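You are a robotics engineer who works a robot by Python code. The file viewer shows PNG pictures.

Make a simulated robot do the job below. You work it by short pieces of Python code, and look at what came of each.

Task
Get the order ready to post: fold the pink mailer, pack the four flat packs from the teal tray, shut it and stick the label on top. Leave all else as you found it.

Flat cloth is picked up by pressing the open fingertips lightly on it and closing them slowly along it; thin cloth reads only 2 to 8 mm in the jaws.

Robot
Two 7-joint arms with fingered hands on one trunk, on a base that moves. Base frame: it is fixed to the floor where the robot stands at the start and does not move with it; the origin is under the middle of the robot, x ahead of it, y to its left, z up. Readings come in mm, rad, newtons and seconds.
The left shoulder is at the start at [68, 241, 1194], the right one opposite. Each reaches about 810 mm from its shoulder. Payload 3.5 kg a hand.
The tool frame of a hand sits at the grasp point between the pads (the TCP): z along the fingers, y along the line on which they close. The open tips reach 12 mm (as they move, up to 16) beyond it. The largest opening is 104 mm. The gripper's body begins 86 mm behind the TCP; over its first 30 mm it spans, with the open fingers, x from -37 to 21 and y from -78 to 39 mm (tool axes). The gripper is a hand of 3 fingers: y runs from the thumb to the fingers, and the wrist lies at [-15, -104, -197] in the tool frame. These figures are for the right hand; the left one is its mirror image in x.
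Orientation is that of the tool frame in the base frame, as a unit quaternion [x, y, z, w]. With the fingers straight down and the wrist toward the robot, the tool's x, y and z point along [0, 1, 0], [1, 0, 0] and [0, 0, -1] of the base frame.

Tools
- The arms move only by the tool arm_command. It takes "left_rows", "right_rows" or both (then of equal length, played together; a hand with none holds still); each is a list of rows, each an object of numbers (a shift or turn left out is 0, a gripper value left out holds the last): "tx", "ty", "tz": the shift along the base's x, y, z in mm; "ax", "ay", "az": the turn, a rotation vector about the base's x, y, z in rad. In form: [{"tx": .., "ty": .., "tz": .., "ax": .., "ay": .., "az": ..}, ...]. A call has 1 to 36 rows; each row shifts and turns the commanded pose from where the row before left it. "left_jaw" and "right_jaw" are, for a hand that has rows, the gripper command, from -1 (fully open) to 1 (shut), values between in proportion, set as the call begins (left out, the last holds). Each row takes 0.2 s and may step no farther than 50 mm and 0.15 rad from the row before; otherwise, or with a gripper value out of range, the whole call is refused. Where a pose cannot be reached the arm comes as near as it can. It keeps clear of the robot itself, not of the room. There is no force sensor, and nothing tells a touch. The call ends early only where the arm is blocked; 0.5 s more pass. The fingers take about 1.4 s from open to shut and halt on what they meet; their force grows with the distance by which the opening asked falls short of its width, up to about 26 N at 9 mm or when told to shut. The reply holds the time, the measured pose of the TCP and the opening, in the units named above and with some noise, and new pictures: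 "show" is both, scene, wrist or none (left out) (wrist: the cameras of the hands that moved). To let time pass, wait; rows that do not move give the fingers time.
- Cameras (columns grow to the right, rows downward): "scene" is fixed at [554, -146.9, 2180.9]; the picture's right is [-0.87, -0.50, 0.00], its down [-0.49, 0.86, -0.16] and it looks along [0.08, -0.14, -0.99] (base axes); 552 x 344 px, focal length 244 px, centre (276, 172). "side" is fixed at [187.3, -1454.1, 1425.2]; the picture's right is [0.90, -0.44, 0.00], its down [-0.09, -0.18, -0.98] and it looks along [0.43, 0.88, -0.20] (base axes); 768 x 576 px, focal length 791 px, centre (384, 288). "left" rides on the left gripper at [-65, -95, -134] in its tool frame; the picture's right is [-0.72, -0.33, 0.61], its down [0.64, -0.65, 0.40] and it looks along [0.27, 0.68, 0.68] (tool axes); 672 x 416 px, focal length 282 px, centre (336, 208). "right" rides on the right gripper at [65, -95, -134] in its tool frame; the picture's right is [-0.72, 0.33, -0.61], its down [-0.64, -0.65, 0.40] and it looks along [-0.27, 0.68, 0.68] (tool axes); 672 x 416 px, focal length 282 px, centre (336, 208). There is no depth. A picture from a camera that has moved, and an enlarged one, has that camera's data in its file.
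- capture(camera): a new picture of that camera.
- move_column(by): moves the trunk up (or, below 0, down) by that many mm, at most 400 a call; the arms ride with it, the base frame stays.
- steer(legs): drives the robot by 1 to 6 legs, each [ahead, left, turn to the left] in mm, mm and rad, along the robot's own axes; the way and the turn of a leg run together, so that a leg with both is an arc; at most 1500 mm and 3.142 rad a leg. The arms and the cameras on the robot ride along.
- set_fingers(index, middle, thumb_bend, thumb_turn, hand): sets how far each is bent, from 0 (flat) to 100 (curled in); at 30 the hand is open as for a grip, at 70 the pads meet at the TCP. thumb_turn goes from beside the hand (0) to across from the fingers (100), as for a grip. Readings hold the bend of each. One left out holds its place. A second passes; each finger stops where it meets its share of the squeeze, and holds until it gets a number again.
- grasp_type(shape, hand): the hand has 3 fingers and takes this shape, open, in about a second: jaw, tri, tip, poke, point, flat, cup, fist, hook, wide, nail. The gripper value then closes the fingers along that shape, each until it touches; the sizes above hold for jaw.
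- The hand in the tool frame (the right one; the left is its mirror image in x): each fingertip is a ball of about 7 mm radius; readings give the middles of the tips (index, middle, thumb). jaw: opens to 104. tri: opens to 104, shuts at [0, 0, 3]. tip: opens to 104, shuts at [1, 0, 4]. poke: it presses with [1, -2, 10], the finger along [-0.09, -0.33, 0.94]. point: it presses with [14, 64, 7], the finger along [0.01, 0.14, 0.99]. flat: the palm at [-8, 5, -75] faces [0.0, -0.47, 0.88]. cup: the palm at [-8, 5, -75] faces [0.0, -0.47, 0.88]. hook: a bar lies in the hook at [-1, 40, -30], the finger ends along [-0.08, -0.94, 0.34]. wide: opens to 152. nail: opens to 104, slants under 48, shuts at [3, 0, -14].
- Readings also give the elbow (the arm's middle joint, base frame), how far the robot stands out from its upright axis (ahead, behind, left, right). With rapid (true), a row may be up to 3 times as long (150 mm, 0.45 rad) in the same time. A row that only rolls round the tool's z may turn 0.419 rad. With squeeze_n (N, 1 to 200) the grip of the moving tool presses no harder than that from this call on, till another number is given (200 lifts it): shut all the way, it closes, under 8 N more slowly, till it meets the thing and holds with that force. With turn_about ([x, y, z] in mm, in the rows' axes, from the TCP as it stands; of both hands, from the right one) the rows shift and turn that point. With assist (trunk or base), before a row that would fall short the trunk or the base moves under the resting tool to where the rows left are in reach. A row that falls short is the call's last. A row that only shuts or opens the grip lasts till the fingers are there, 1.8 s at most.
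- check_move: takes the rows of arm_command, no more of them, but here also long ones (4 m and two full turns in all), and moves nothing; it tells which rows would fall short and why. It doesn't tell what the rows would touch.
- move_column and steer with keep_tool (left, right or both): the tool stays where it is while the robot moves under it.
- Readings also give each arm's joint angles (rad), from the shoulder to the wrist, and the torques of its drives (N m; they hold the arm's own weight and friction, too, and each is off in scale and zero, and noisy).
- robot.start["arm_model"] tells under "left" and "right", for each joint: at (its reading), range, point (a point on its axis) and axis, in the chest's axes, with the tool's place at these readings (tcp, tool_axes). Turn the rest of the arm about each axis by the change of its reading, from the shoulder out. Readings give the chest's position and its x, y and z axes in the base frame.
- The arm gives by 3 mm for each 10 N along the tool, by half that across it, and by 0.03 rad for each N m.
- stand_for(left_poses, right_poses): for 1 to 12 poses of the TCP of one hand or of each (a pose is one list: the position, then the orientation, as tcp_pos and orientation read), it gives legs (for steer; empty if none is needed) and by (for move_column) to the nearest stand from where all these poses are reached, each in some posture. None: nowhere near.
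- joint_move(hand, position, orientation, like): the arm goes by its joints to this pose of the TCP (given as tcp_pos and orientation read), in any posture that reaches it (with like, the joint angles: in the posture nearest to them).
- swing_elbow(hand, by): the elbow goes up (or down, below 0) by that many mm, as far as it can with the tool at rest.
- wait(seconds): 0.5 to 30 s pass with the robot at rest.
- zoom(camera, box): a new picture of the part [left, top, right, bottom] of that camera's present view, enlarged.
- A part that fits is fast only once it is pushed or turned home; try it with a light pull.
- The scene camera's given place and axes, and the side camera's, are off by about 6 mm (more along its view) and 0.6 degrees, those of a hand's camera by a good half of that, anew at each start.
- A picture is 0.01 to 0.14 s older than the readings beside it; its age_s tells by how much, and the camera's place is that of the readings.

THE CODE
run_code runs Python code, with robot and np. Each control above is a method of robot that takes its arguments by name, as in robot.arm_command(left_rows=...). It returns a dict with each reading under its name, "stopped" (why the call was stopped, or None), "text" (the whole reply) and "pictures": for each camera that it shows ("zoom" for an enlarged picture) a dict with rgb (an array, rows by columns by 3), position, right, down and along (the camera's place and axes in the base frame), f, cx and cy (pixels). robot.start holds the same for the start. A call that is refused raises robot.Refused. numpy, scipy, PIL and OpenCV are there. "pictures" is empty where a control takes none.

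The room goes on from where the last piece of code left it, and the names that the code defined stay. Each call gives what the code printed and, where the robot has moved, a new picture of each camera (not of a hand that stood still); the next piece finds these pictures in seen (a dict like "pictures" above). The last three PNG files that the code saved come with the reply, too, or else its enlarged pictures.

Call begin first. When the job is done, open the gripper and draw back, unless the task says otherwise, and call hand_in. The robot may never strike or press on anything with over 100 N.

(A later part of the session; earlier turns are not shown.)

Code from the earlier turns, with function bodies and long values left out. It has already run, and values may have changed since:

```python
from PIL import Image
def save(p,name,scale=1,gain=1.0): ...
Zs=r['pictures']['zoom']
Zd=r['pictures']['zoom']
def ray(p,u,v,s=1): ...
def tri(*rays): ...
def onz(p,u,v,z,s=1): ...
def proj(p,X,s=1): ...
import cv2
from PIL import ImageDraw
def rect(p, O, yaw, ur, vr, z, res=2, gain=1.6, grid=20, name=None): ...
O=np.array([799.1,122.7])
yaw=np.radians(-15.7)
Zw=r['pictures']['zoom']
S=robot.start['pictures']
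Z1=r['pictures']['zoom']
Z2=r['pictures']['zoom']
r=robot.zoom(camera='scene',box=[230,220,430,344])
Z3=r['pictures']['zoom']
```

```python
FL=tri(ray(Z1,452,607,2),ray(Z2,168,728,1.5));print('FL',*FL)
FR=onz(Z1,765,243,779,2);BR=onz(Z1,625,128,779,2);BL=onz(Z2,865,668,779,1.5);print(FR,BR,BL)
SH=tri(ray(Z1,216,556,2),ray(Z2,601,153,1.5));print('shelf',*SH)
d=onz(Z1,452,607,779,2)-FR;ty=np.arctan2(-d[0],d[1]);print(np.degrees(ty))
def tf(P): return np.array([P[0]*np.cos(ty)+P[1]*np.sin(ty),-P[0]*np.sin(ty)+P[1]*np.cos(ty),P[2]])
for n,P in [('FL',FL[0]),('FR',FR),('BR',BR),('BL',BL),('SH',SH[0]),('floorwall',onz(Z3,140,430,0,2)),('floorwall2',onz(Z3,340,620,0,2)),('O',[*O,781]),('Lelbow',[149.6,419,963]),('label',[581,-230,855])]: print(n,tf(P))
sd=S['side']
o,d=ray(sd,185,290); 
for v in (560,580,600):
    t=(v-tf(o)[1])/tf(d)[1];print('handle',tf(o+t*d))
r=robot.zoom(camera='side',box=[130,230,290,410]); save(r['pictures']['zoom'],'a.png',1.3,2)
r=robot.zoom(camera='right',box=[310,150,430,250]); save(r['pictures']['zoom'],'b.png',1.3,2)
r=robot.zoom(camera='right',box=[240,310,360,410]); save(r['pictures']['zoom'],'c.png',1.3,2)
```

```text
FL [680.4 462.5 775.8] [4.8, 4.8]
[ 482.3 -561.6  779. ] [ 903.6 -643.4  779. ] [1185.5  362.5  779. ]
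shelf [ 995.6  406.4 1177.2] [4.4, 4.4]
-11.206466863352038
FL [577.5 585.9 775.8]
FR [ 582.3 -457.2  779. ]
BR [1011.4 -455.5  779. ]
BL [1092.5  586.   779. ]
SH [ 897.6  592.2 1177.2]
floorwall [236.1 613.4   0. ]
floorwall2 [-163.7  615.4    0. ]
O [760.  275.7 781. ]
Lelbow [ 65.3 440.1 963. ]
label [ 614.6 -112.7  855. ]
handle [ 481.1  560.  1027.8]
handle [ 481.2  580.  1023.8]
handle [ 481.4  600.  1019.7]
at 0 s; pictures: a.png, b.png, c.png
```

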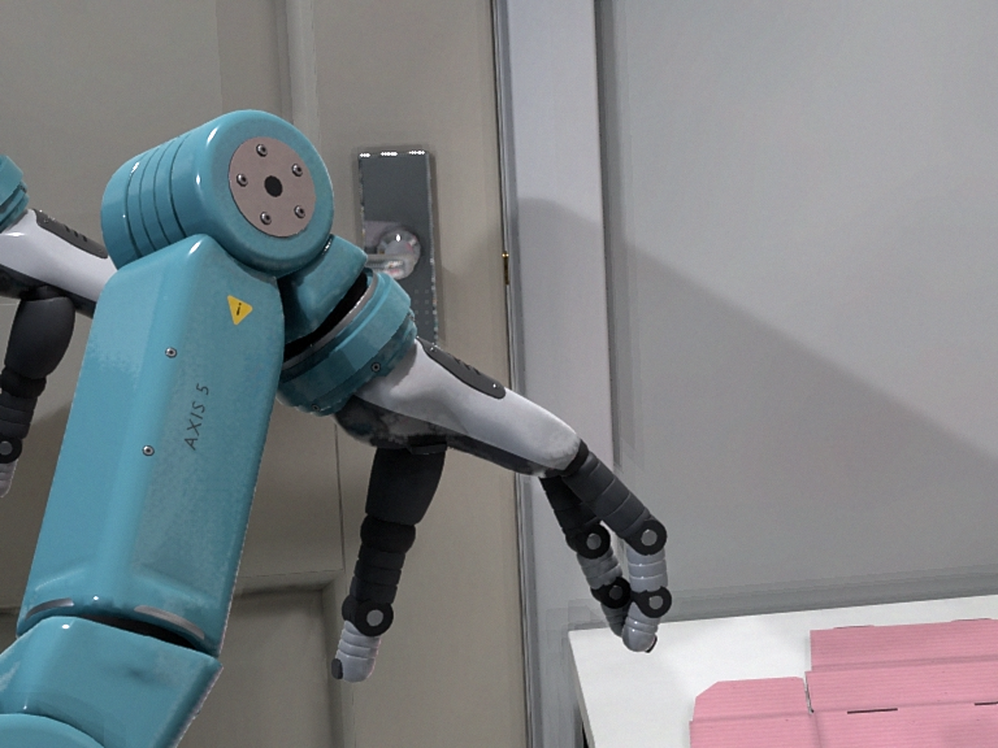

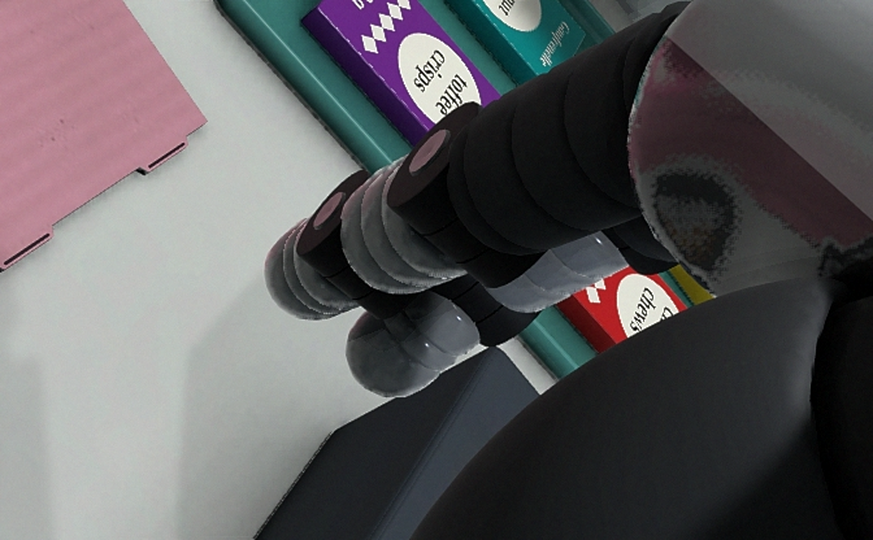

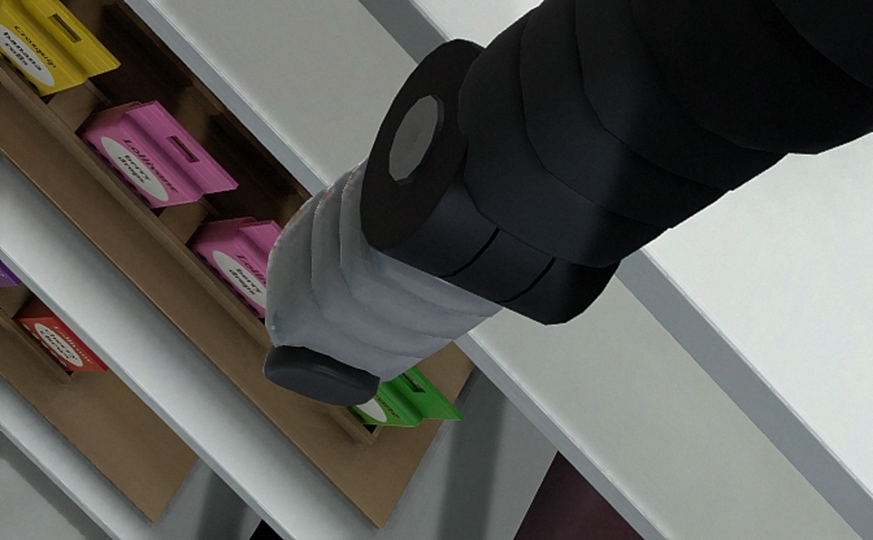

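```python
from scipy.spatial.transform import Rotation as Ro, Slerp
ty=np.radians(-11.2)
RT=Ro.from_euler('z',ty).as_matrix()   # table->base
def toT(P): return RT.T@np.array(P,float)
def toB(P): return RT@np.array(P,float)
def camT(p):
    q=dict(p)
    for k in('position','right','down','along'): q[k]=RT.T@np.array(p[k],float)
    return q
R0=np.array([[0,1,0],[1,0,0],[0,0,-1.]]).T
def ori(yaw=0,pitch=0,lean=0,roll=0):
    # yaw about z; pitch>0: fingers tilt forward; lean>0: fingers tilt to the left; roll about tool z (deg)
    return Ro.from_euler('z',yaw,degrees=True).as_matrix()@Ro.from_euler('y',-pitch,degrees=True).as_matrix()@Ro.from_euler('x',lean,degrees=True).as_matrix()@R0@Ro.from_euler('z',roll,degrees=True).as_matrix()
last=dict(robot.start)
def upd(r):
    global last
    for k,v in r.items():
        if k not in('pictures',): last[k]=v
    if r.get('stopped'): print('STOPPED:',r['stopped'])
    return r
def meas(h): return toT(last[h+'_tcp_pos']),RT.T@Ro.from_quat(last[h+'_orientation']).as_matrix()
def tips(h):
    p,R=meas(h);return p+np.array(last[h+'_fingertips'])@R.T
cmd={}
def sync(h=None):
    for k in([h] if h else['left','right']): cmd[k]=meas(k)
def st(hs=('left','right')):
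    for h in hs:
        p,R=meas(h);c=cmd[h]
        print(h,'tcp',p,'err',p-c[0],'rot err %.1f'%np.degrees(Ro.from_matrix(R@c[1].T).magnitude()),'open',last[h+'_opening'],'elbow',toT(last[h+'_elbow']),'q',np.round(np.degrees(last[h+'_joint angles'])))
        print('   tips',tips(h).round(1).tolist(),'bend',last[h+'_bend'])
def base():
    b=last['robot x, y, heading'];return toT([b[0],b[1],0])[:2],b[2]-ty
def drive(U,V,hd,**kw):
    p,h=base();d=np.array([U,V])-p;dh=np.radians(hd)-h
    legs=[]
    loc=np.array([[np.cos(h),np.sin(h)],[-np.sin(h),np.cos(h)]])@d
    if abs(dh)>0.01:
        legs.append([0,0,float(dh)]);h+=dh
        loc=np.array([[np.cos(h),np.sin(h)],[-np.sin(h),np.cos(h)]])@d
    if np.linalg.norm(loc)>2: legs.append([float(loc[0]),float(loc[1]),0])
    r=upd(robot.steer(legs=legs,**kw));sync();print('base',base()[0],np.degrees(base()[1]));return r
sync()
r=drive(170,20,0)
print(r['text']);st()
```

```text
base [172.   20.4] 0.027322994948946543
time_s: 2.5
left_tcp_pos: [616.1, 179.7, 967.8]
left_orientation: [0.773, 0.634, 0.001, 0.001]
left_opening: 103.9
left_shape: jaw
left_bend: [30.0, 30.0, 30.0, 97.0]
left_fingertips: [[-5.8, 58.6, 3.0], [11.1, 59.4, 4.3], [0.1, -58.5, 1.9]]
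left_joint angles: [0.353, 0.634, -0.016, 2.51, 0.6, -1.92, 0.541]
left_joint torques: [6.67, 5.71, 3.96, 1.77, -0.3, 0.72, 0.0]
left_elbow: [395.6, 367.3, 964.3]
right_tcp_pos: [634.1, -236.9, 978.0]
right_orientation: [0.773, 0.634, 0.0, 0.0]
right_opening: 103.5
right_shape: jaw
right_bend: [30.0, 30.0, 30.0, 97.0]
right_fingertips: [[6.0, 58.3, 2.7], [-10.8, 59.5, 4.1], [-0.4, -58.9, 2.4]]
right_joint angles: [0.824, 0.257, -0.564, 2.089, 0.26, -1.974, 0.674]
right_joint torques: [10.52, -0.11, 2.79, 3.48, -0.31, 0.39, 0.03]
right_elbow: [378.7, -363.3, 981.0]
trunk travel left (down, up): [-290.0, 464.0]
robot x, y, heading: [172.7, -13.4, -0.195]
stands out: [576.0, 240.0, 491.0, 369.0]
chest position: [216.9, -24.5, 1196.6]
chest axes: [[0.9716, -0.194, -0.1354], [0.1958, 0.9806, 0.0], [0.1328, -0.0266, 0.9908]]
left tcp [569.5 295.9 967.8] err [0. 0. 0.] rot err 0.0 open 103.9 elbow [316.7 437.1 964.3] q [  20.   36.   -1.  144.   34. -110.   31.]
   tips [[628.1, 290.1, 965.0], [628.9, 307.0, 963.7], [511.0, 296.1, 965.7]] bend [30.0, 30.0, 30.0, 97.0]
right tcp [ 668.  -109.2  978. ] err [0. 0. 0.] rot err 0.0 open 103.5 elbow [ 442.1 -282.8  981. ] q [  47.   15.  -32.  120.   15. -113.   39.]
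   tips [[726.3, -103.3, 975.3], [727.5, -120.1, 973.9], [609.1, -109.5, 975.6]] bend [30.0, 30.0, 30.0, 97.0]
at 2 s; pictures: scene, right, left, side
```

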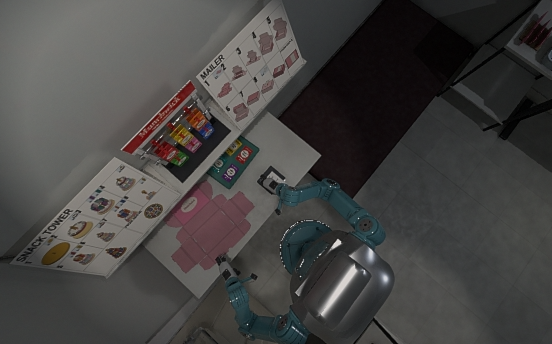

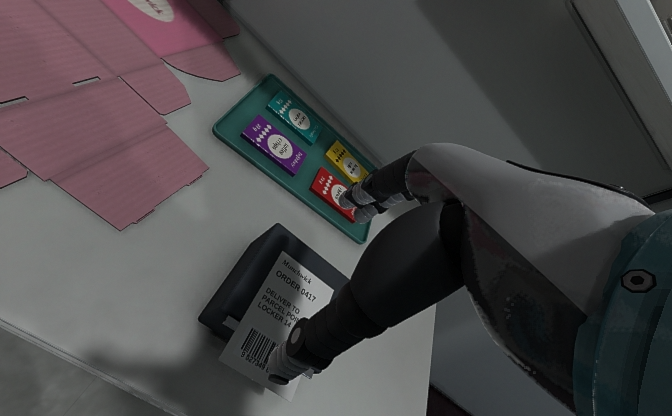

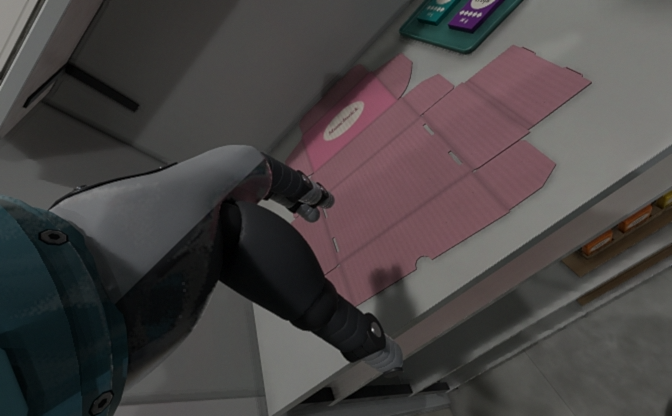

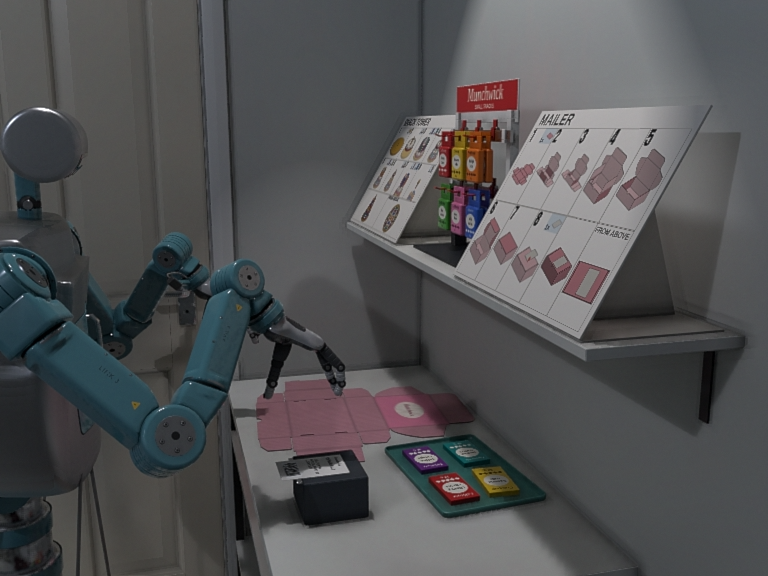

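```python
def _rows(h,seq,ns):
    p,R=cmd[h];rows=[];poses=[]
    for (p1,R1),n in zip(seq,ns):
        p1=np.array(p1,float);dp=toB(p1-p)/n;rv=Ro.from_matrix(R1@R.T).as_rotvec();dr=toB(rv)/n
        for i in range(n):
            rows.append(dict(tx=float(dp[0]),ty=float(dp[1]),tz=float(dp[2]),ax=float(dr[0]),ay=float(dr[1]),az=float(dr[2])))
            poses.append((p+(p1-p)*(i+1)/n,Ro.from_rotvec(rv*(i+1)/n).as_matrix()@R))
        p,R=p1,R1
    return rows,poses
def _norm(h,seq):
    if seq is None: return None
    if isinstance(seq,tuple): seq=[seq]
    out=[];p,R=cmd[h]
    for s in seq:
        if s[0] is not None: p=np.array(s[0],float)
        if len(s)>1 and s[1] is not None: R=s[1]
        out.append((p,R))
    return out
def plan(L=None,R=None,step=30,astep=0.11):
    seqs={h:_norm(h,s) for h,s in(('left',L),('right',R)) if s is not None}
    m=max(len(s) for s in seqs.values())
    for h in seqs: seqs[h]=seqs[h]+[seqs[h][-1]]*(m-len(seqs[h]))
    ns=[1]*m
    for h,s in seqs.items():
        p,Q=cmd[h]
        for i,(p1,Q1) in enumerate(s):
            ns[i]=max(ns[i],int(np.ceil(np.linalg.norm(p1-p)/step-1e-6)),int(np.ceil(Ro.from_matrix(Q1@Q.T).magnitude()/astep-1e-6)));p,Q=p1,Q1
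    return {h:_rows(h,s,ns) for h,s in seqs.items()}
def chk(L=None,R=None):
    pl=plan(L,R,step=150,astep=0.45)
    r=robot.check_move(**{h+'_rows':v[0] for h,v in pl.items()});print(r['text']);return r
class Short(Exception): pass
def mv(L=None,R=None,step=30,astep=0.11,lj=None,rj=None,tol=9,**kw):
    pl=plan(L,R,step,astep);n=len(next(iter(pl.values()))[0])
    for i in range(0,n,36):
        a={h+'_rows':v[0][i:i+36] for h,v in pl.items()}
        if lj is not None:a['left_jaw']=lj
        if rj is not None:a['right_jaw']=rj
        r=upd(robot.arm_command(**a,**kw))
        for h,v in pl.items(): cmd[h]=v[1][min(i+36,n)-1]
        bad=[h for h in pl if np.linalg.norm(meas(h)[0]-cmd[h][0])>tol or Ro.from_matrix(meas(h)[1]@cmd[h][1].T).magnitude()>0.08]
        if r['stopped'] or bad:
            print(r['text']);st();
            for h in pl: sync(h)
            raise Short(str(bad))
    return r
def cap(c): return camT(robot.capture(camera=c)['pictures'][c])
def zm(c,box): return camT(robot.zoom(camera=c,box=[int(round(b)) for b in box])['pictures']['zoom'])
views={'left':[],'right':[]}
def grab(*hs):
    for h in hs:
        p=cap(h);p['pose']=meas(h);views[h].append(p)
grab('left','right')
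r=mv(L=((680,330,950),ori(0,10)),R=((680,60,950),ori(15,10)));print(r['text']);st();grab('left','right')
```

```text
time_s: 4.3
left_tcp_pos: [731.3, 190.8, 949.3]
left_orientation: [0.771, 0.632, 0.053, 0.065]
left_opening: 103.9
left_shape: jaw
left_bend: [30.0, 30.0, 30.0, 97.0]
left_fingertips: [[-5.8, 58.6, 3.0], [11.1, 59.4, 4.3], [0.1, -58.5, 1.9]]
left_joint angles: [0.422, 0.66, -0.086, 2.152, 0.508, -1.489, 0.403]
left_joint torques: [8.05, 6.81, 5.28, 2.42, -0.31, 1.05, 0.02]
left_elbow: [413.8, 368.1, 970.9]
right_tcp_pos: [679.3, -71.9, 950.1]
right_orientation: [0.682, 0.726, 0.065, 0.06]
right_opening: 103.5
right_shape: jaw
right_bend: [30.0, 30.0, 30.0, 97.0]
right_fingertips: [[6.0, 58.3, 2.7], [-10.8, 59.5, 4.1], [-0.4, -58.9, 2.4]]
right_joint angles: [0.998, 0.11, -1.044, 1.845, 0.199, -1.609, 0.897]
right_joint torques: [10.77, -3.62, 3.9, 3.34, -0.61, 0.49, 0.09]
right_elbow: [422.5, -319.9, 1008.5]
left joints allow a turn about the tool's z of: [3.665, -2.094]
right joints allow a turn about the tool's z of: [0.698, -2.618]
trunk travel left (down, up): [-290.0, 464.0]
robot x, y, heading: [170.5, -15.5, -0.194]
stands out: [585.0, 240.0, 497.0, 316.0]
chest position: [217.2, -24.5, 1196.1]
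chest axes: [[0.9716, -0.194, -0.1355], [0.1958, 0.9806, 0.0], [0.1329, -0.0266, 0.9908]]
left tcp [680.3 329.2 949.3] err [ 0.3 -0.8 -0.7] rot err 0.4 open 103.9 elbow [334.4 441.5 970.9] q [ 24.  38.  -5. 123.  29. -85.  23.]
   tips [[738.6, 323.3, 956.1], [739.6, 340.2, 955.0], [623.0, 329.4, 937.7]] bend [30.0, 30.0, 30.0, 97.0]
right tcp [680.3  61.4 950.1] err [0.3 1.4 0.1] rot err 0.3 open 103.5 elbow [ 476.6 -231.7 1008.5] q [ 57.   6. -60. 106.  11. -92.  51.]
   tips [[734.7, 82.0, 957.7], [740.4, 66.1, 956.5], [624.8, 46.4, 937.4]] bend [30.0, 30.0, 30.0, 97.0]
at 4 s; pictures: scene, right, left, side
```

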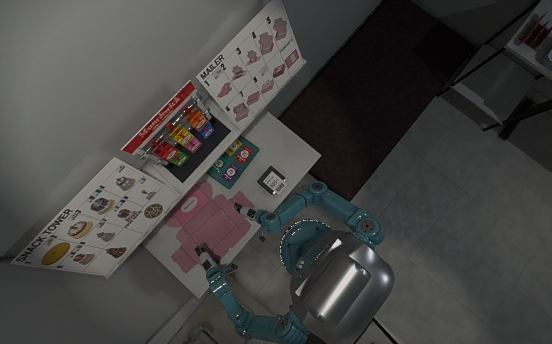

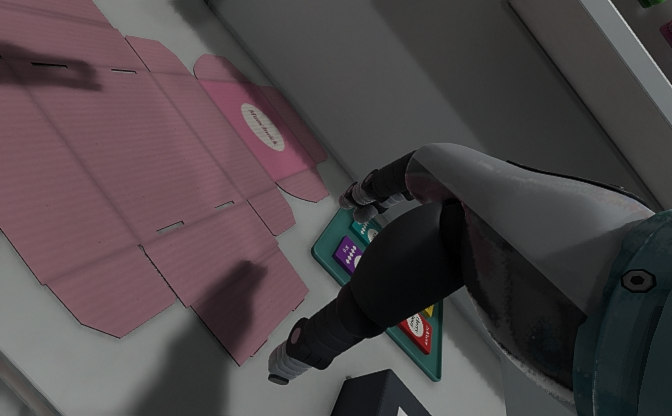

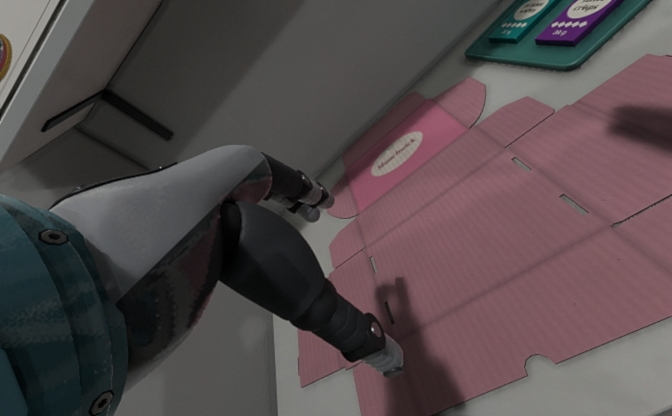

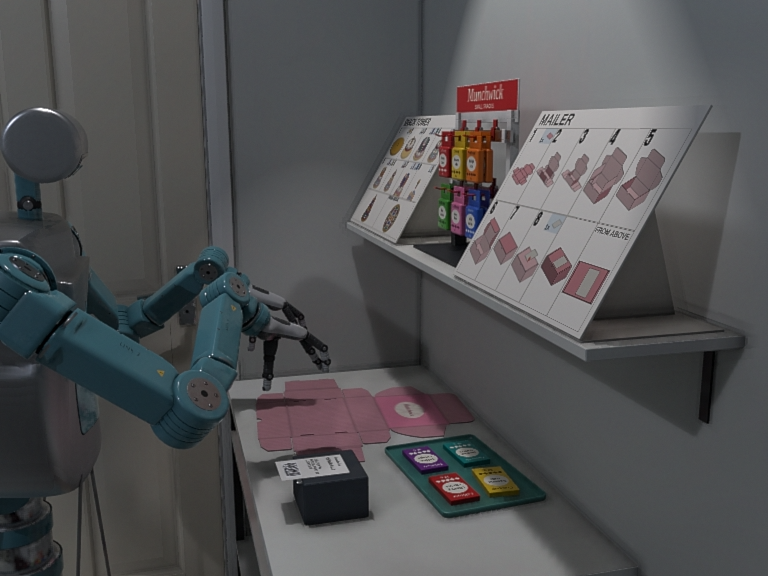

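```python
mv(L=((640,380,930),ori(-10,0)),R=((700,130,900),ori(-10,0)));grab('left','right');st()
mv(L=((720,380,900),ori(15,0,0)),R=((620,100,940),ori(0,0,-15)));grab('left','right');st()
mv(L=((700,240,880),ori(10,0,10)),R=((660,0,900),ori(20,10,0)));grab('left','right');st()
mv(L=((620,300,940),ori(20,15,10)),R=((640,60,880),ori(-20,20,0)));grab('left','right');st()
def mont(ps,name,gain=1.6,cols=2):
    ims=[np.clip(p['rgb']*float(gain),0,255).astype(np.uint8) if isinstance(p,dict) else np.array(p) for p in ps]
    H=max(i.shape[0] for i in ims);W=max(i.shape[1] for i in ims)
    out=np.zeros((H*((len(ims)+cols-1)//cols),W*cols,3),np.uint8)
    for k,i in enumerate(ims): out[(k//cols)*H:(k//cols)*H+i.shape[0],(k%cols)*W:(k%cols)*W+i.shape[1]]=i
    Image.fromarray(out).save(name)
mont(views['left'][2:],'a.png');mont(views['right'][2:],'b.png')
```

```text
left tcp [640.6 381.  930. ] err [0.6 1.  0. ] rot err 0.1 open 103.9 elbow [302.5 480.9 998.7] q [ 18.  47.   4. 118.  49. -85.   9.]
   tips [[697.3, 365.1, 926.9], [701.0, 381.6, 925.6], [583.0, 391.2, 928.2]] bend [30.0, 30.0, 30.0, 97.0]
right tcp [700.4 131.6 899.8] err [ 0.4  1.6 -0.2] rot err 0.2 open 103.5 elbow [ 489.  -123.9 1059.3] q [ 68. -14. -70.  68.  15. -95.  77.]
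   tips [[758.8, 127.4, 897.1], [757.1, 110.7, 895.8], [642.3, 141.5, 897.4]] bend [30.0, 30.0, 30.0, 97.0]
left tcp [720.3 380.  900.2] err [0.3 0.  0.2] rot err 0.3 open 103.9 elbow [368.3 427.6 982. ] q [ 33.  35. -10. 103.  23. -87.  28.]
   tips [[778.4, 389.4, 897.0], [774.9, 406.0, 895.6], [663.7, 365.1, 898.6]] bend [30.0, 30.0, 30.0, 97.0]
right tcp [619.5 101.2 940.5] err [-0.5  1.2  0.5] rot err 0.1 open 103.8 elbow [ 514.  -141.5 1108.4] q [  80.  -10.  -85.   88.   34. -111.   81.]
   tips [[677.8, 106.3, 936.4], [679.1, 89.8, 939.4], [560.7, 100.1, 938.2]] bend [30.0, 30.0, 30.0, 97.0]
left tcp [700.2 239.4 879.5] err [ 0.2 -0.6 -0.5] rot err 0.3 open 103.9 elbow [399.6 356.8 957.6] q [  37.   21.  -31.  108.    3. -100.   36.]
   tips [[758.8, 244.4, 875.2], [756.7, 261.2, 877.0], [642.5, 229.6, 877.9]] bend [30.0, 30.0, 30.0, 97.0]
right tcp [659.5   1.4 901.6] err [-0.5  1.4  1.6] rot err 0.2 open 103.8 elbow [ 500.1 -336.9 1091.2] q [ 76.  28. -90. 115.  24. -74.  75.]
   tips [[711.8, 26.9, 909.2], [718.9, 11.6, 908.1], [605.6, -18.7, 888.8]] bend [30.0, 30.0, 30.0, 97.0]
left tcp [621.3 300.2 940.1] err [1.3 0.2 0.1] rot err 0.2 open 103.9 elbow [336.3 413.2 951.5] q [  24.   33.  -27.  137.   -9. -109.   45.]
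   tips [[677.3, 315.0, 951.3], [671.9, 330.9, 953.1], [568.5, 281.5, 923.3]] bend [30.0, 30.0, 30.0, 97.0]
right tcp [640.   60.8 880.2] err [-0.   0.8  0.2] rot err 0.4 open 103.8 elbow [ 490.2 -176.1 1032. ] q [  65.   -3.  -92.   94.    3. -114.  103.]
   tips [[694.4, 47.5, 897.7], [690.2, 31.2, 896.9], [588.6, 78.8, 857.7]] bend [30.0, 30.0, 30.0, 97.0]
at 11 s; pictures: scene, right, left, side, a.png, b.png
```

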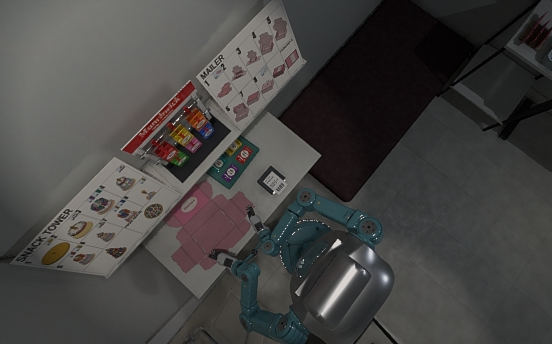

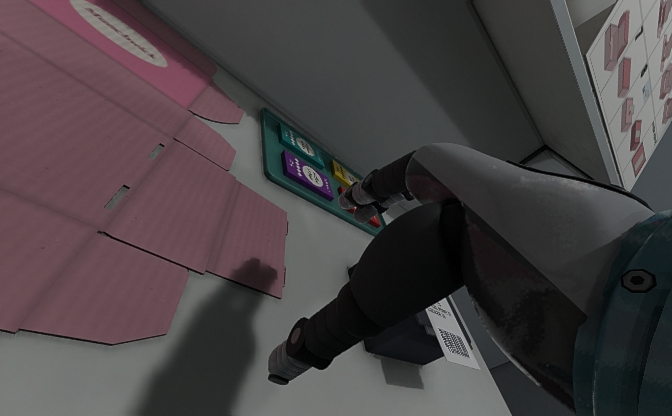

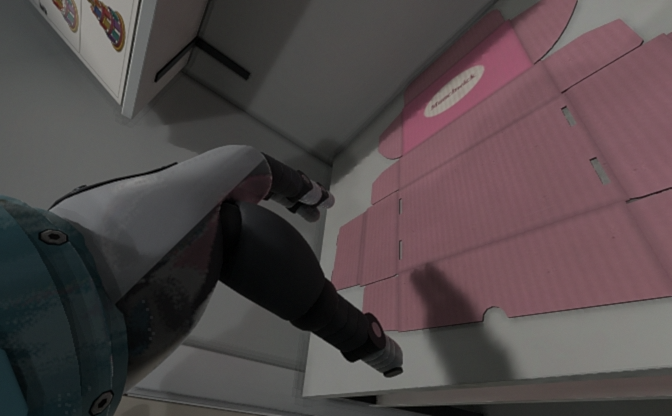

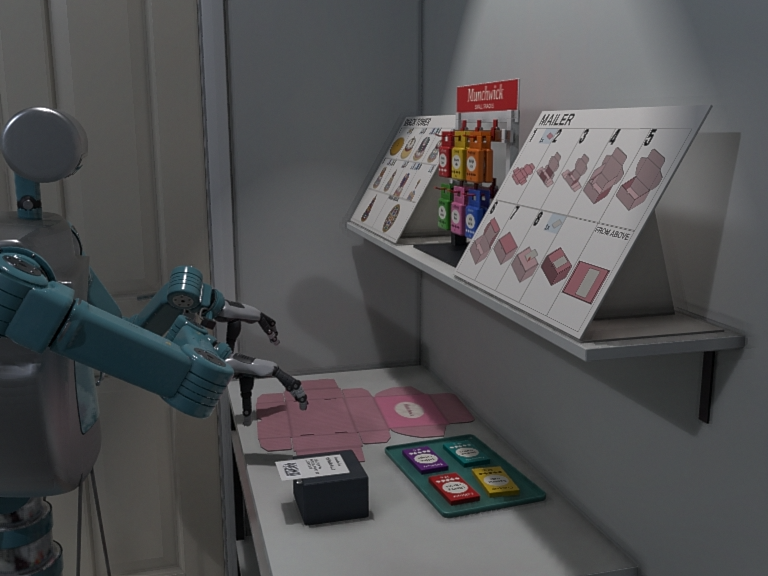

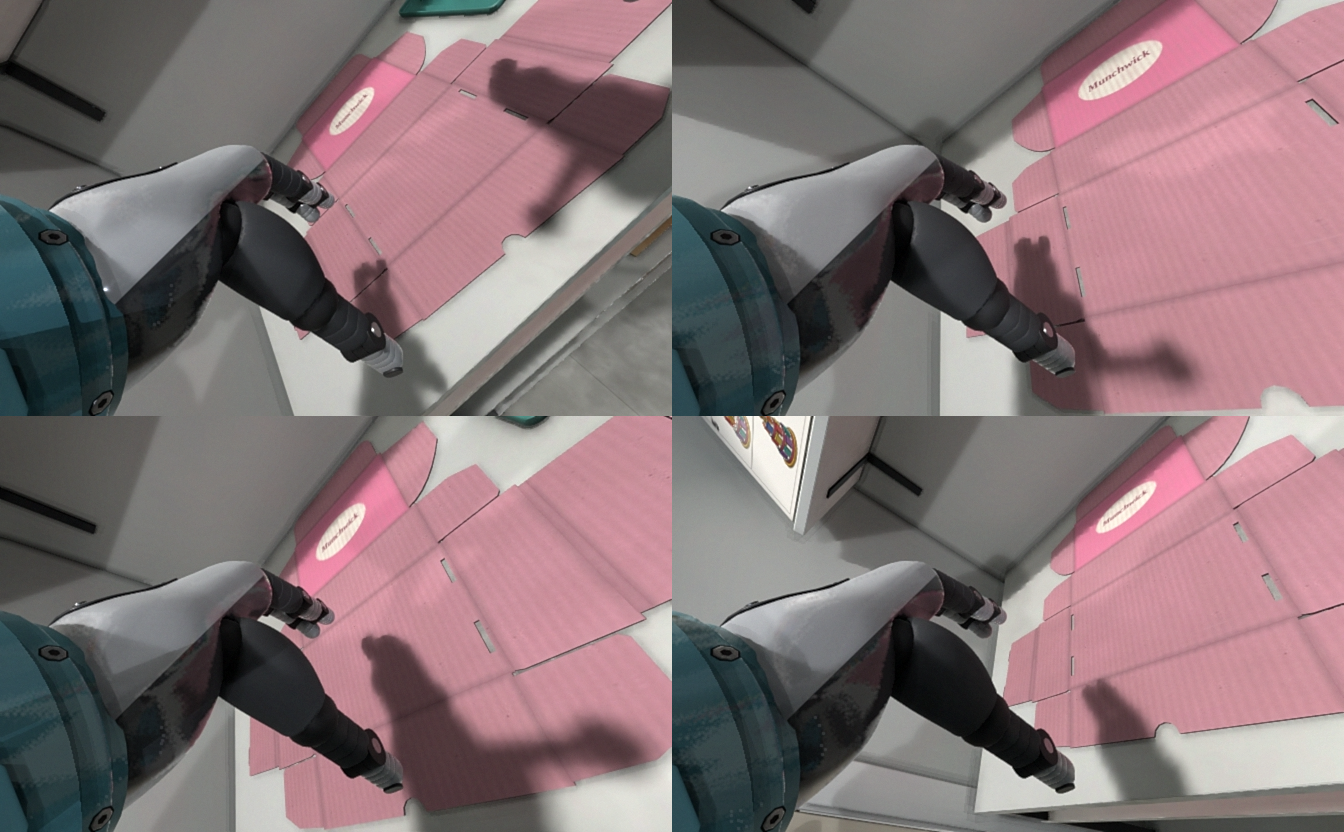

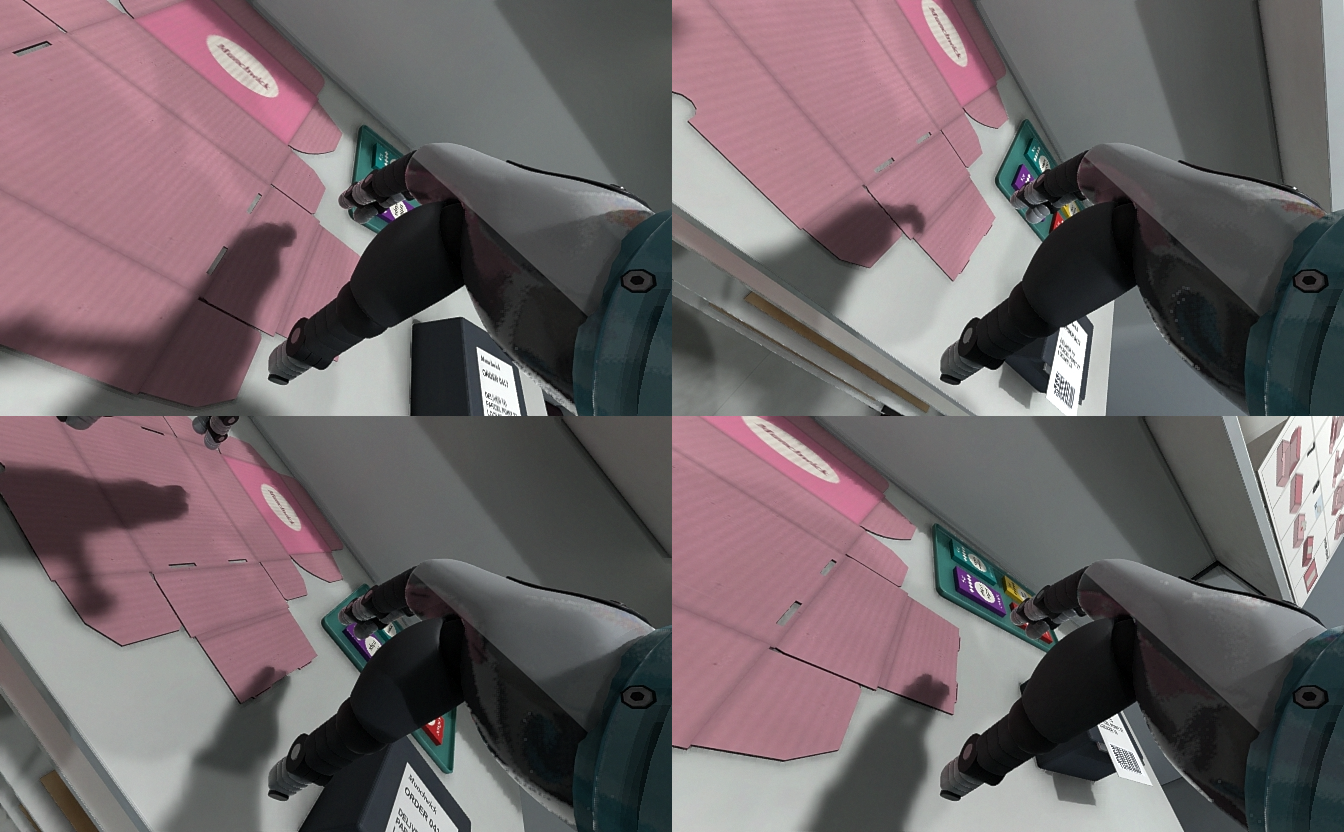

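```python
from scipy.optimize import least_squares
from scipy.ndimage import map_coordinates, gaussian_filter
def pinkness(rgb):
    a=rgb.astype(float)+3;return (a[...,0]-a[...,1])/a.sum(-1)*3
# outline segments of the left half (u,v), mirrored; outward normal to the right of travel is set by sign
segs={'front':((-139,15),(-139,105)),'fe1':((-137,114),(-134,149)),'fe2':((-133,153),(-123,172)),'fe3':((-119,174.5),(-78,174.5)),
 'in1':((-65,195),(-63,256)),'in2':((-60,259.5),(-50,259.5)),'in2b':((-20,259.5),(20,259.5)),'in2c':((50,259.5),(60,259.5)),'in3':((63,256),(65,195)),
 'be3':((78,174.5),(119,174.5)),'be2':((123,172),(133,153)),'be1':((134,149),(136,135)),'w1':((205,164),(240,164)),'w2':((245,160),(265,110)),'t1':((280,99),(315,99)),'t2':((338,75),(338,0))}
grp={k:k.rstrip('bc') for k in segs};gl=sorted(set(grp.values()))
SP=[];SN=[];SG=[]
for k,(a,b) in segs.items():
    a=np.array(a,float);b=np.array(b,float);n=max(2,int(np.linalg.norm(b-a)/6));t=(b-a)/np.linalg.norm(b-a);nn=np.array([-t[1],t[0]])
    for s in np.linspace(0,1,n):
        for m in(1,-1): SP.append((a+(b-a)*s)*[1,m]);SN.append(nn*[1,m]);SG.append(gl.index(grp[k]))
SP=np.array(SP);SN=np.array(SN);SG=np.array(SG)
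def corr(p,c,kind):
    # c: 3 shift (mm), 3 turn (rad) in the camera's own axes
    A=np.array([p['right'],p['down'],p['along']],float).T
    u_,_,v_=np.linalg.svd(A);A=u_@v_
    q=dict(p);q['position']=np.array(p['position'])+A@c[:3];B=A@Ro.from_rotvec(c[3:6]).as_matrix()
    q['right'],q['down'],q['along']=B.T;return q
def projN(p,X):
    v=np.asarray(X,float)-p['position'];z=v@p['along']
    return np.stack([p['cx']+p['f']*(v@p['right'])/z,p['cy']+p['f']*(v@p['down'])/z],-1),z
obsv=[(h,p) for h in views for p in views[h]]+[('scene',camT(Zs)),('side',camT(Zd))]
cams=['left','right','scene','side']
def unpack(x): return x[:4],{c:x[4+6*i:10+6*i] for i,c in enumerate(cams)},x[28:28+len(gl)],x[28+len(gl):].reshape(-1,6)
def world(b,pts):
    c,s=np.cos(b[2]),np.sin(b[2]);return np.stack([b[0]+c*pts[:,0]-s*pts[:,1],b[1]+s*pts[:,0]+c*pts[:,1],np.full(len(pts),b[3])],1)
x=np.zeros(28+len(gl)+6*len(obsv));x[:4]=[760,275.7,np.radians(-4.5),781]
PK=[gaussian_filter(pinkness(p['rgb']),0.6) for _,p in obsv]
for it,rng in enumerate([14,10,6,4,3]):
    b,cc,off,pv=unpack(x);data=[]
    for j,((k,p),pk) in enumerate(zip(obsv,PK)):
        q=corr(corr(p,cc[k],k),pv[j],k);P=SP+SN*off[SG][:,None]
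        a,z=projN(q,world(b,P));a2,_=projN(q,world(b,P+SN[:,::-1]*[1,-1]));a3,_=projN(q,world(b,P+SN))
        t=a2-a;t/=np.linalg.norm(t,axis=1)[:,None];n=t[:,::-1]*[1,-1];n*=np.sign(((a3-a)*n).sum(1))[:,None]
        H,W=pk.shape;ds=np.arange(-rng-3,rng+3.01,0.25);idx=[];tg=[];nn=[]
        for i in range(len(a)):
            if z[i]<10 or not(rng+4<a[i,0]<W-rng-4 and rng+4<a[i,1]<H-rng-4): continue
            pts=a[i]+ds[:,None]*n[i];v=map_coordinates(pk,[pts[:,1]-.5,pts[:,0]-.5],order=1)
            if v[:6].min()<0.25 or v[-6:].max()>0.1: continue
            rr=map_coordinates(p['rgb'][...,0].astype(float)-p['rgb'][...,1],[pts[:,1]-.5,pts[:,0]-.5],order=1)
            g=map_coordinates(p['rgb'][...,1].astype(float),[pts[-1:,1]-.5,pts[-1:,0]-.5],order=1)
            if g[0]<0.6*np.median(rr[:6])+15: continue
            th=(rr[:8].mean()+rr[-6:].mean())/2;m=np.argmax(rr<th)
            if m==0: continue
            d=ds[m-1]+0.25*(rr[m-1]-th)/(rr[m-1]-rr[m]);idx.append(i);tg.append(a[i]+d*n[i]);nn.append(n[i])
        data.append((np.array(idx),np.array(tg),np.array(nn)))
    def res(x):
        b,cc,off,pv=unpack(x);o=[]
        for j,((k,p),(idx,tg,nn)) in enumerate(zip(obsv,data)):
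            if len(idx)==0: continue
            a,_=projN(corr(corr(p,cc[k],k),pv[j],k),world(b,(SP+SN*off[SG][:,None])[idx]));o.append(((a-tg)*nn).sum(1)/0.8)
        for k in cams: o.append(cc[k]/(np.array([3,3,3,.006,.006,.006]) if k in('left','right') else np.array([6,6,10,.011,.011,.011])))
        o.append(off/2);o.append((pv/np.array([.4,.4,.4,.002,.002,.002])).ravel());return np.concatenate(o)
    s=least_squares(res,x,loss='soft_l1',x_scale='jac',max_nfev=15);x=s.x
    print(it,[len(d[0]) for d in data],np.median(abs(s.fun)))
b,CC,off,pv=unpack(x);print(b[:2],np.degrees(b[2]),b[3])
for k in cams: print(k,CC[k][:3],np.degrees(CC[k][3:]).round(2).tolist())
print(dict(zip(gl,off.round(1))));print(pv[:,:3].std(0),np.degrees(pv[:,3:].std(0)).round(2).tolist())
```

```text
0 [131, 111, 115, 49, 88, 115, 56, 119, 72, 98, 107, 83, 144, 180] 0.2838803165923984
1 [135, 128, 125, 55, 115, 124, 59, 128, 77, 100, 114, 85, 150, 183] 0.20703068915757003
2 [137, 129, 126, 61, 123, 128, 64, 135, 82, 101, 120, 86, 155, 184] 0.1697218598037722
3 [138, 131, 127, 67, 130, 132, 65, 136, 86, 103, 123, 88, 156, 184] 0.15269298757082136
4 [140, 131, 127, 72, 133, 132, 66, 136, 86, 104, 123, 90, 155, 184] 0.1460616114401898
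[763.4 277.3] -4.80943900375268 780.8871954401377
left [ 1.2  0.9 -5.3] [0.06, -0.15, -0.03]
right [-2.  -1.2 -0.8] [0.06, -0.0, -0.11]
scene [ 0.   2.3 -4.1] [0.05, 0.03, 0.16]
side [1.9 4.5 1.5] [0.13, 0.13, 0.24]
{'be1': np.float64(0.5), 'be2': np.float64(0.2), 'be3': np.float64(-0.0), 'fe1': np.float64(0.8), 'fe2': np.float64(0.2), 'fe3': np.float64(-0.0), 'front': np.float64(0.7), 'in1': np.float64(0.8), 'in2': np.float64(0.3), 'in3': np.float64(0.6), 't1': np.float64(-1.8), 't2': np.float64(0.7), 'w1': np.float64(-0.4), 'w2': np.float64(0.6)}
[0.3 0.2 0.3] [0.05, 0.06, 0.03]
at 11 s; pictures: none, as the robot has not moved
```

```python
def fix(p,c): return corr(camT(p),CC[c],c)
def cap(c): return fix(robot.capture(camera=c)['pictures'][c],c)
def zm(c,box): return fix(robot.zoom(camera=c,box=[int(round(b)) for b in box])['pictures']['zoom'],c)
SIDE=cap('side');SCENE=cap('scene')
def look(c,X,w,h=None):
    # zoom on point X (table frame), w mm wide
    p={'side':SIDE,'scene':SCENE}.get(c) or cap(c)
    a,z=projN(p,X);H,W=p['rgb'].shape[:2];ww=min(W,max(W/6,w*p['f']/z));hh=ww*H/W
    x0=np.clip(a[0]-ww/2,0,W-ww);y0=np.clip(a[1]-hh/2,0,H-hh)
    return zm(c,[x0,y0,x0+ww,y0+hh])
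def shape(h,s): return upd(robot.grasp_type(shape=s,hand=h))
def fing(h,**k): return upd(robot.set_fingers(hand=h,**k))
mv(L=((650,380,980),ori(0,15)),R=((720,-20,960),ori(10,10)))
r=upd(robot.swing_elbow(hand='right',by=-120));st()
mv(R=((760,-40,960),ori(-15,0)));st(['right'])
hp=[];HV={}
for s,j in(('jaw',-1),('nail',0.1),('nail',1),('point',None),('poke',None),('hook',None)):
    shape('right',s)
    if j is not None: mv(R=(None,),rj=j)
    print(s,j,last['right_opening'],last['right_bend'],last['right_fingertips'])
    p,R=meas('right');z=look('side',p+R@[0,-20,-70],330);z['pose']=(p,R);HV[(s,j)]=z;hp.append(z)
mont(hp[:4],'a.png',2);mont(hp[4:],'b.png',2)
```

```text
left tcp [651.1 379.5 979.5] err [ 1.1 -0.5 -0.5] rot err 0.2 open 103.9 elbow [ 278.4  496.  1013.1] q [ 11.  52.   8. 130.  39. -75.  27.]
   tips [[708.5, 373.8, 991.5], [709.6, 390.7, 990.5], [595.0, 379.5, 962.7]] bend [30.0, 30.0, 30.0, 97.0]
right tcp [719.6 -19.1 959.3] err [-0.4  0.9 -0.7] rot err 0.2 open 103.8 elbow [ 459.3 -256.9  989.4] q [ 51.  10. -45. 107.  10. -92.  39.]
   tips [[775.5, -3.0, 966.7], [779.9, -19.3, 965.5], [663.0, -29.6, 946.8]] bend [30.0, 30.0, 30.0, 97.0]
right tcp [759.7 -37.6 959.4] err [-0.3  2.4 -0.6] rot err 0.4 open 103.8 elbow [ 504.6 -236.1 1050.9] q [  66.    7.  -52.   86.   16. -102.   62.]
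   tips [[817.6, -46.5, 956.6], [814.5, -63.0, 955.2], [702.6, -23.1, 957.1]] bend [30.0, 30.0, 30.0, 97.0]
jaw -1 103.8 [30.0, 30.0, 30.0, 97.0] [[6.0, 58.3, 2.7], [-10.8, 59.5, 4.1], [-0.4, -58.9, 2.4]]
nail 0.1 46.5 [61.0, 93.0, 39.0, 100.0] [[1.0, 30.1, -13.6], [-8.9, -4.3, -46.2], [0.3, -30.8, -14.1]]
nail 1 0.0 [76.0, 93.0, 51.0, 100.0] [[3.9, 4.9, -12.4], [-8.9, -4.3, -46.2], [2.0, -7.9, -13.8]]
point None 0.0 [25.0, 96.0, 100.0, 62.0] [[13.8, 66.6, -2.1], [-10.1, -8.5, -50.6], [18.8, 34.2, -28.5]]
poke None 0.0 [67.0, 89.0, 100.0, 94.0] [[2.1, 7.5, 4.5], [-8.6, -2.6, -40.5], [11.3, 3.3, -38.8]]
hook None 40.1 [58.0, 50.0, 76.0, 17.0] [[8.6, 34.2, -16.6], [-10.3, 38.8, -8.8], [47.9, 48.8, -41.9]]
at 30 s; pictures: scene, right, left, side, a.png, b.png
```

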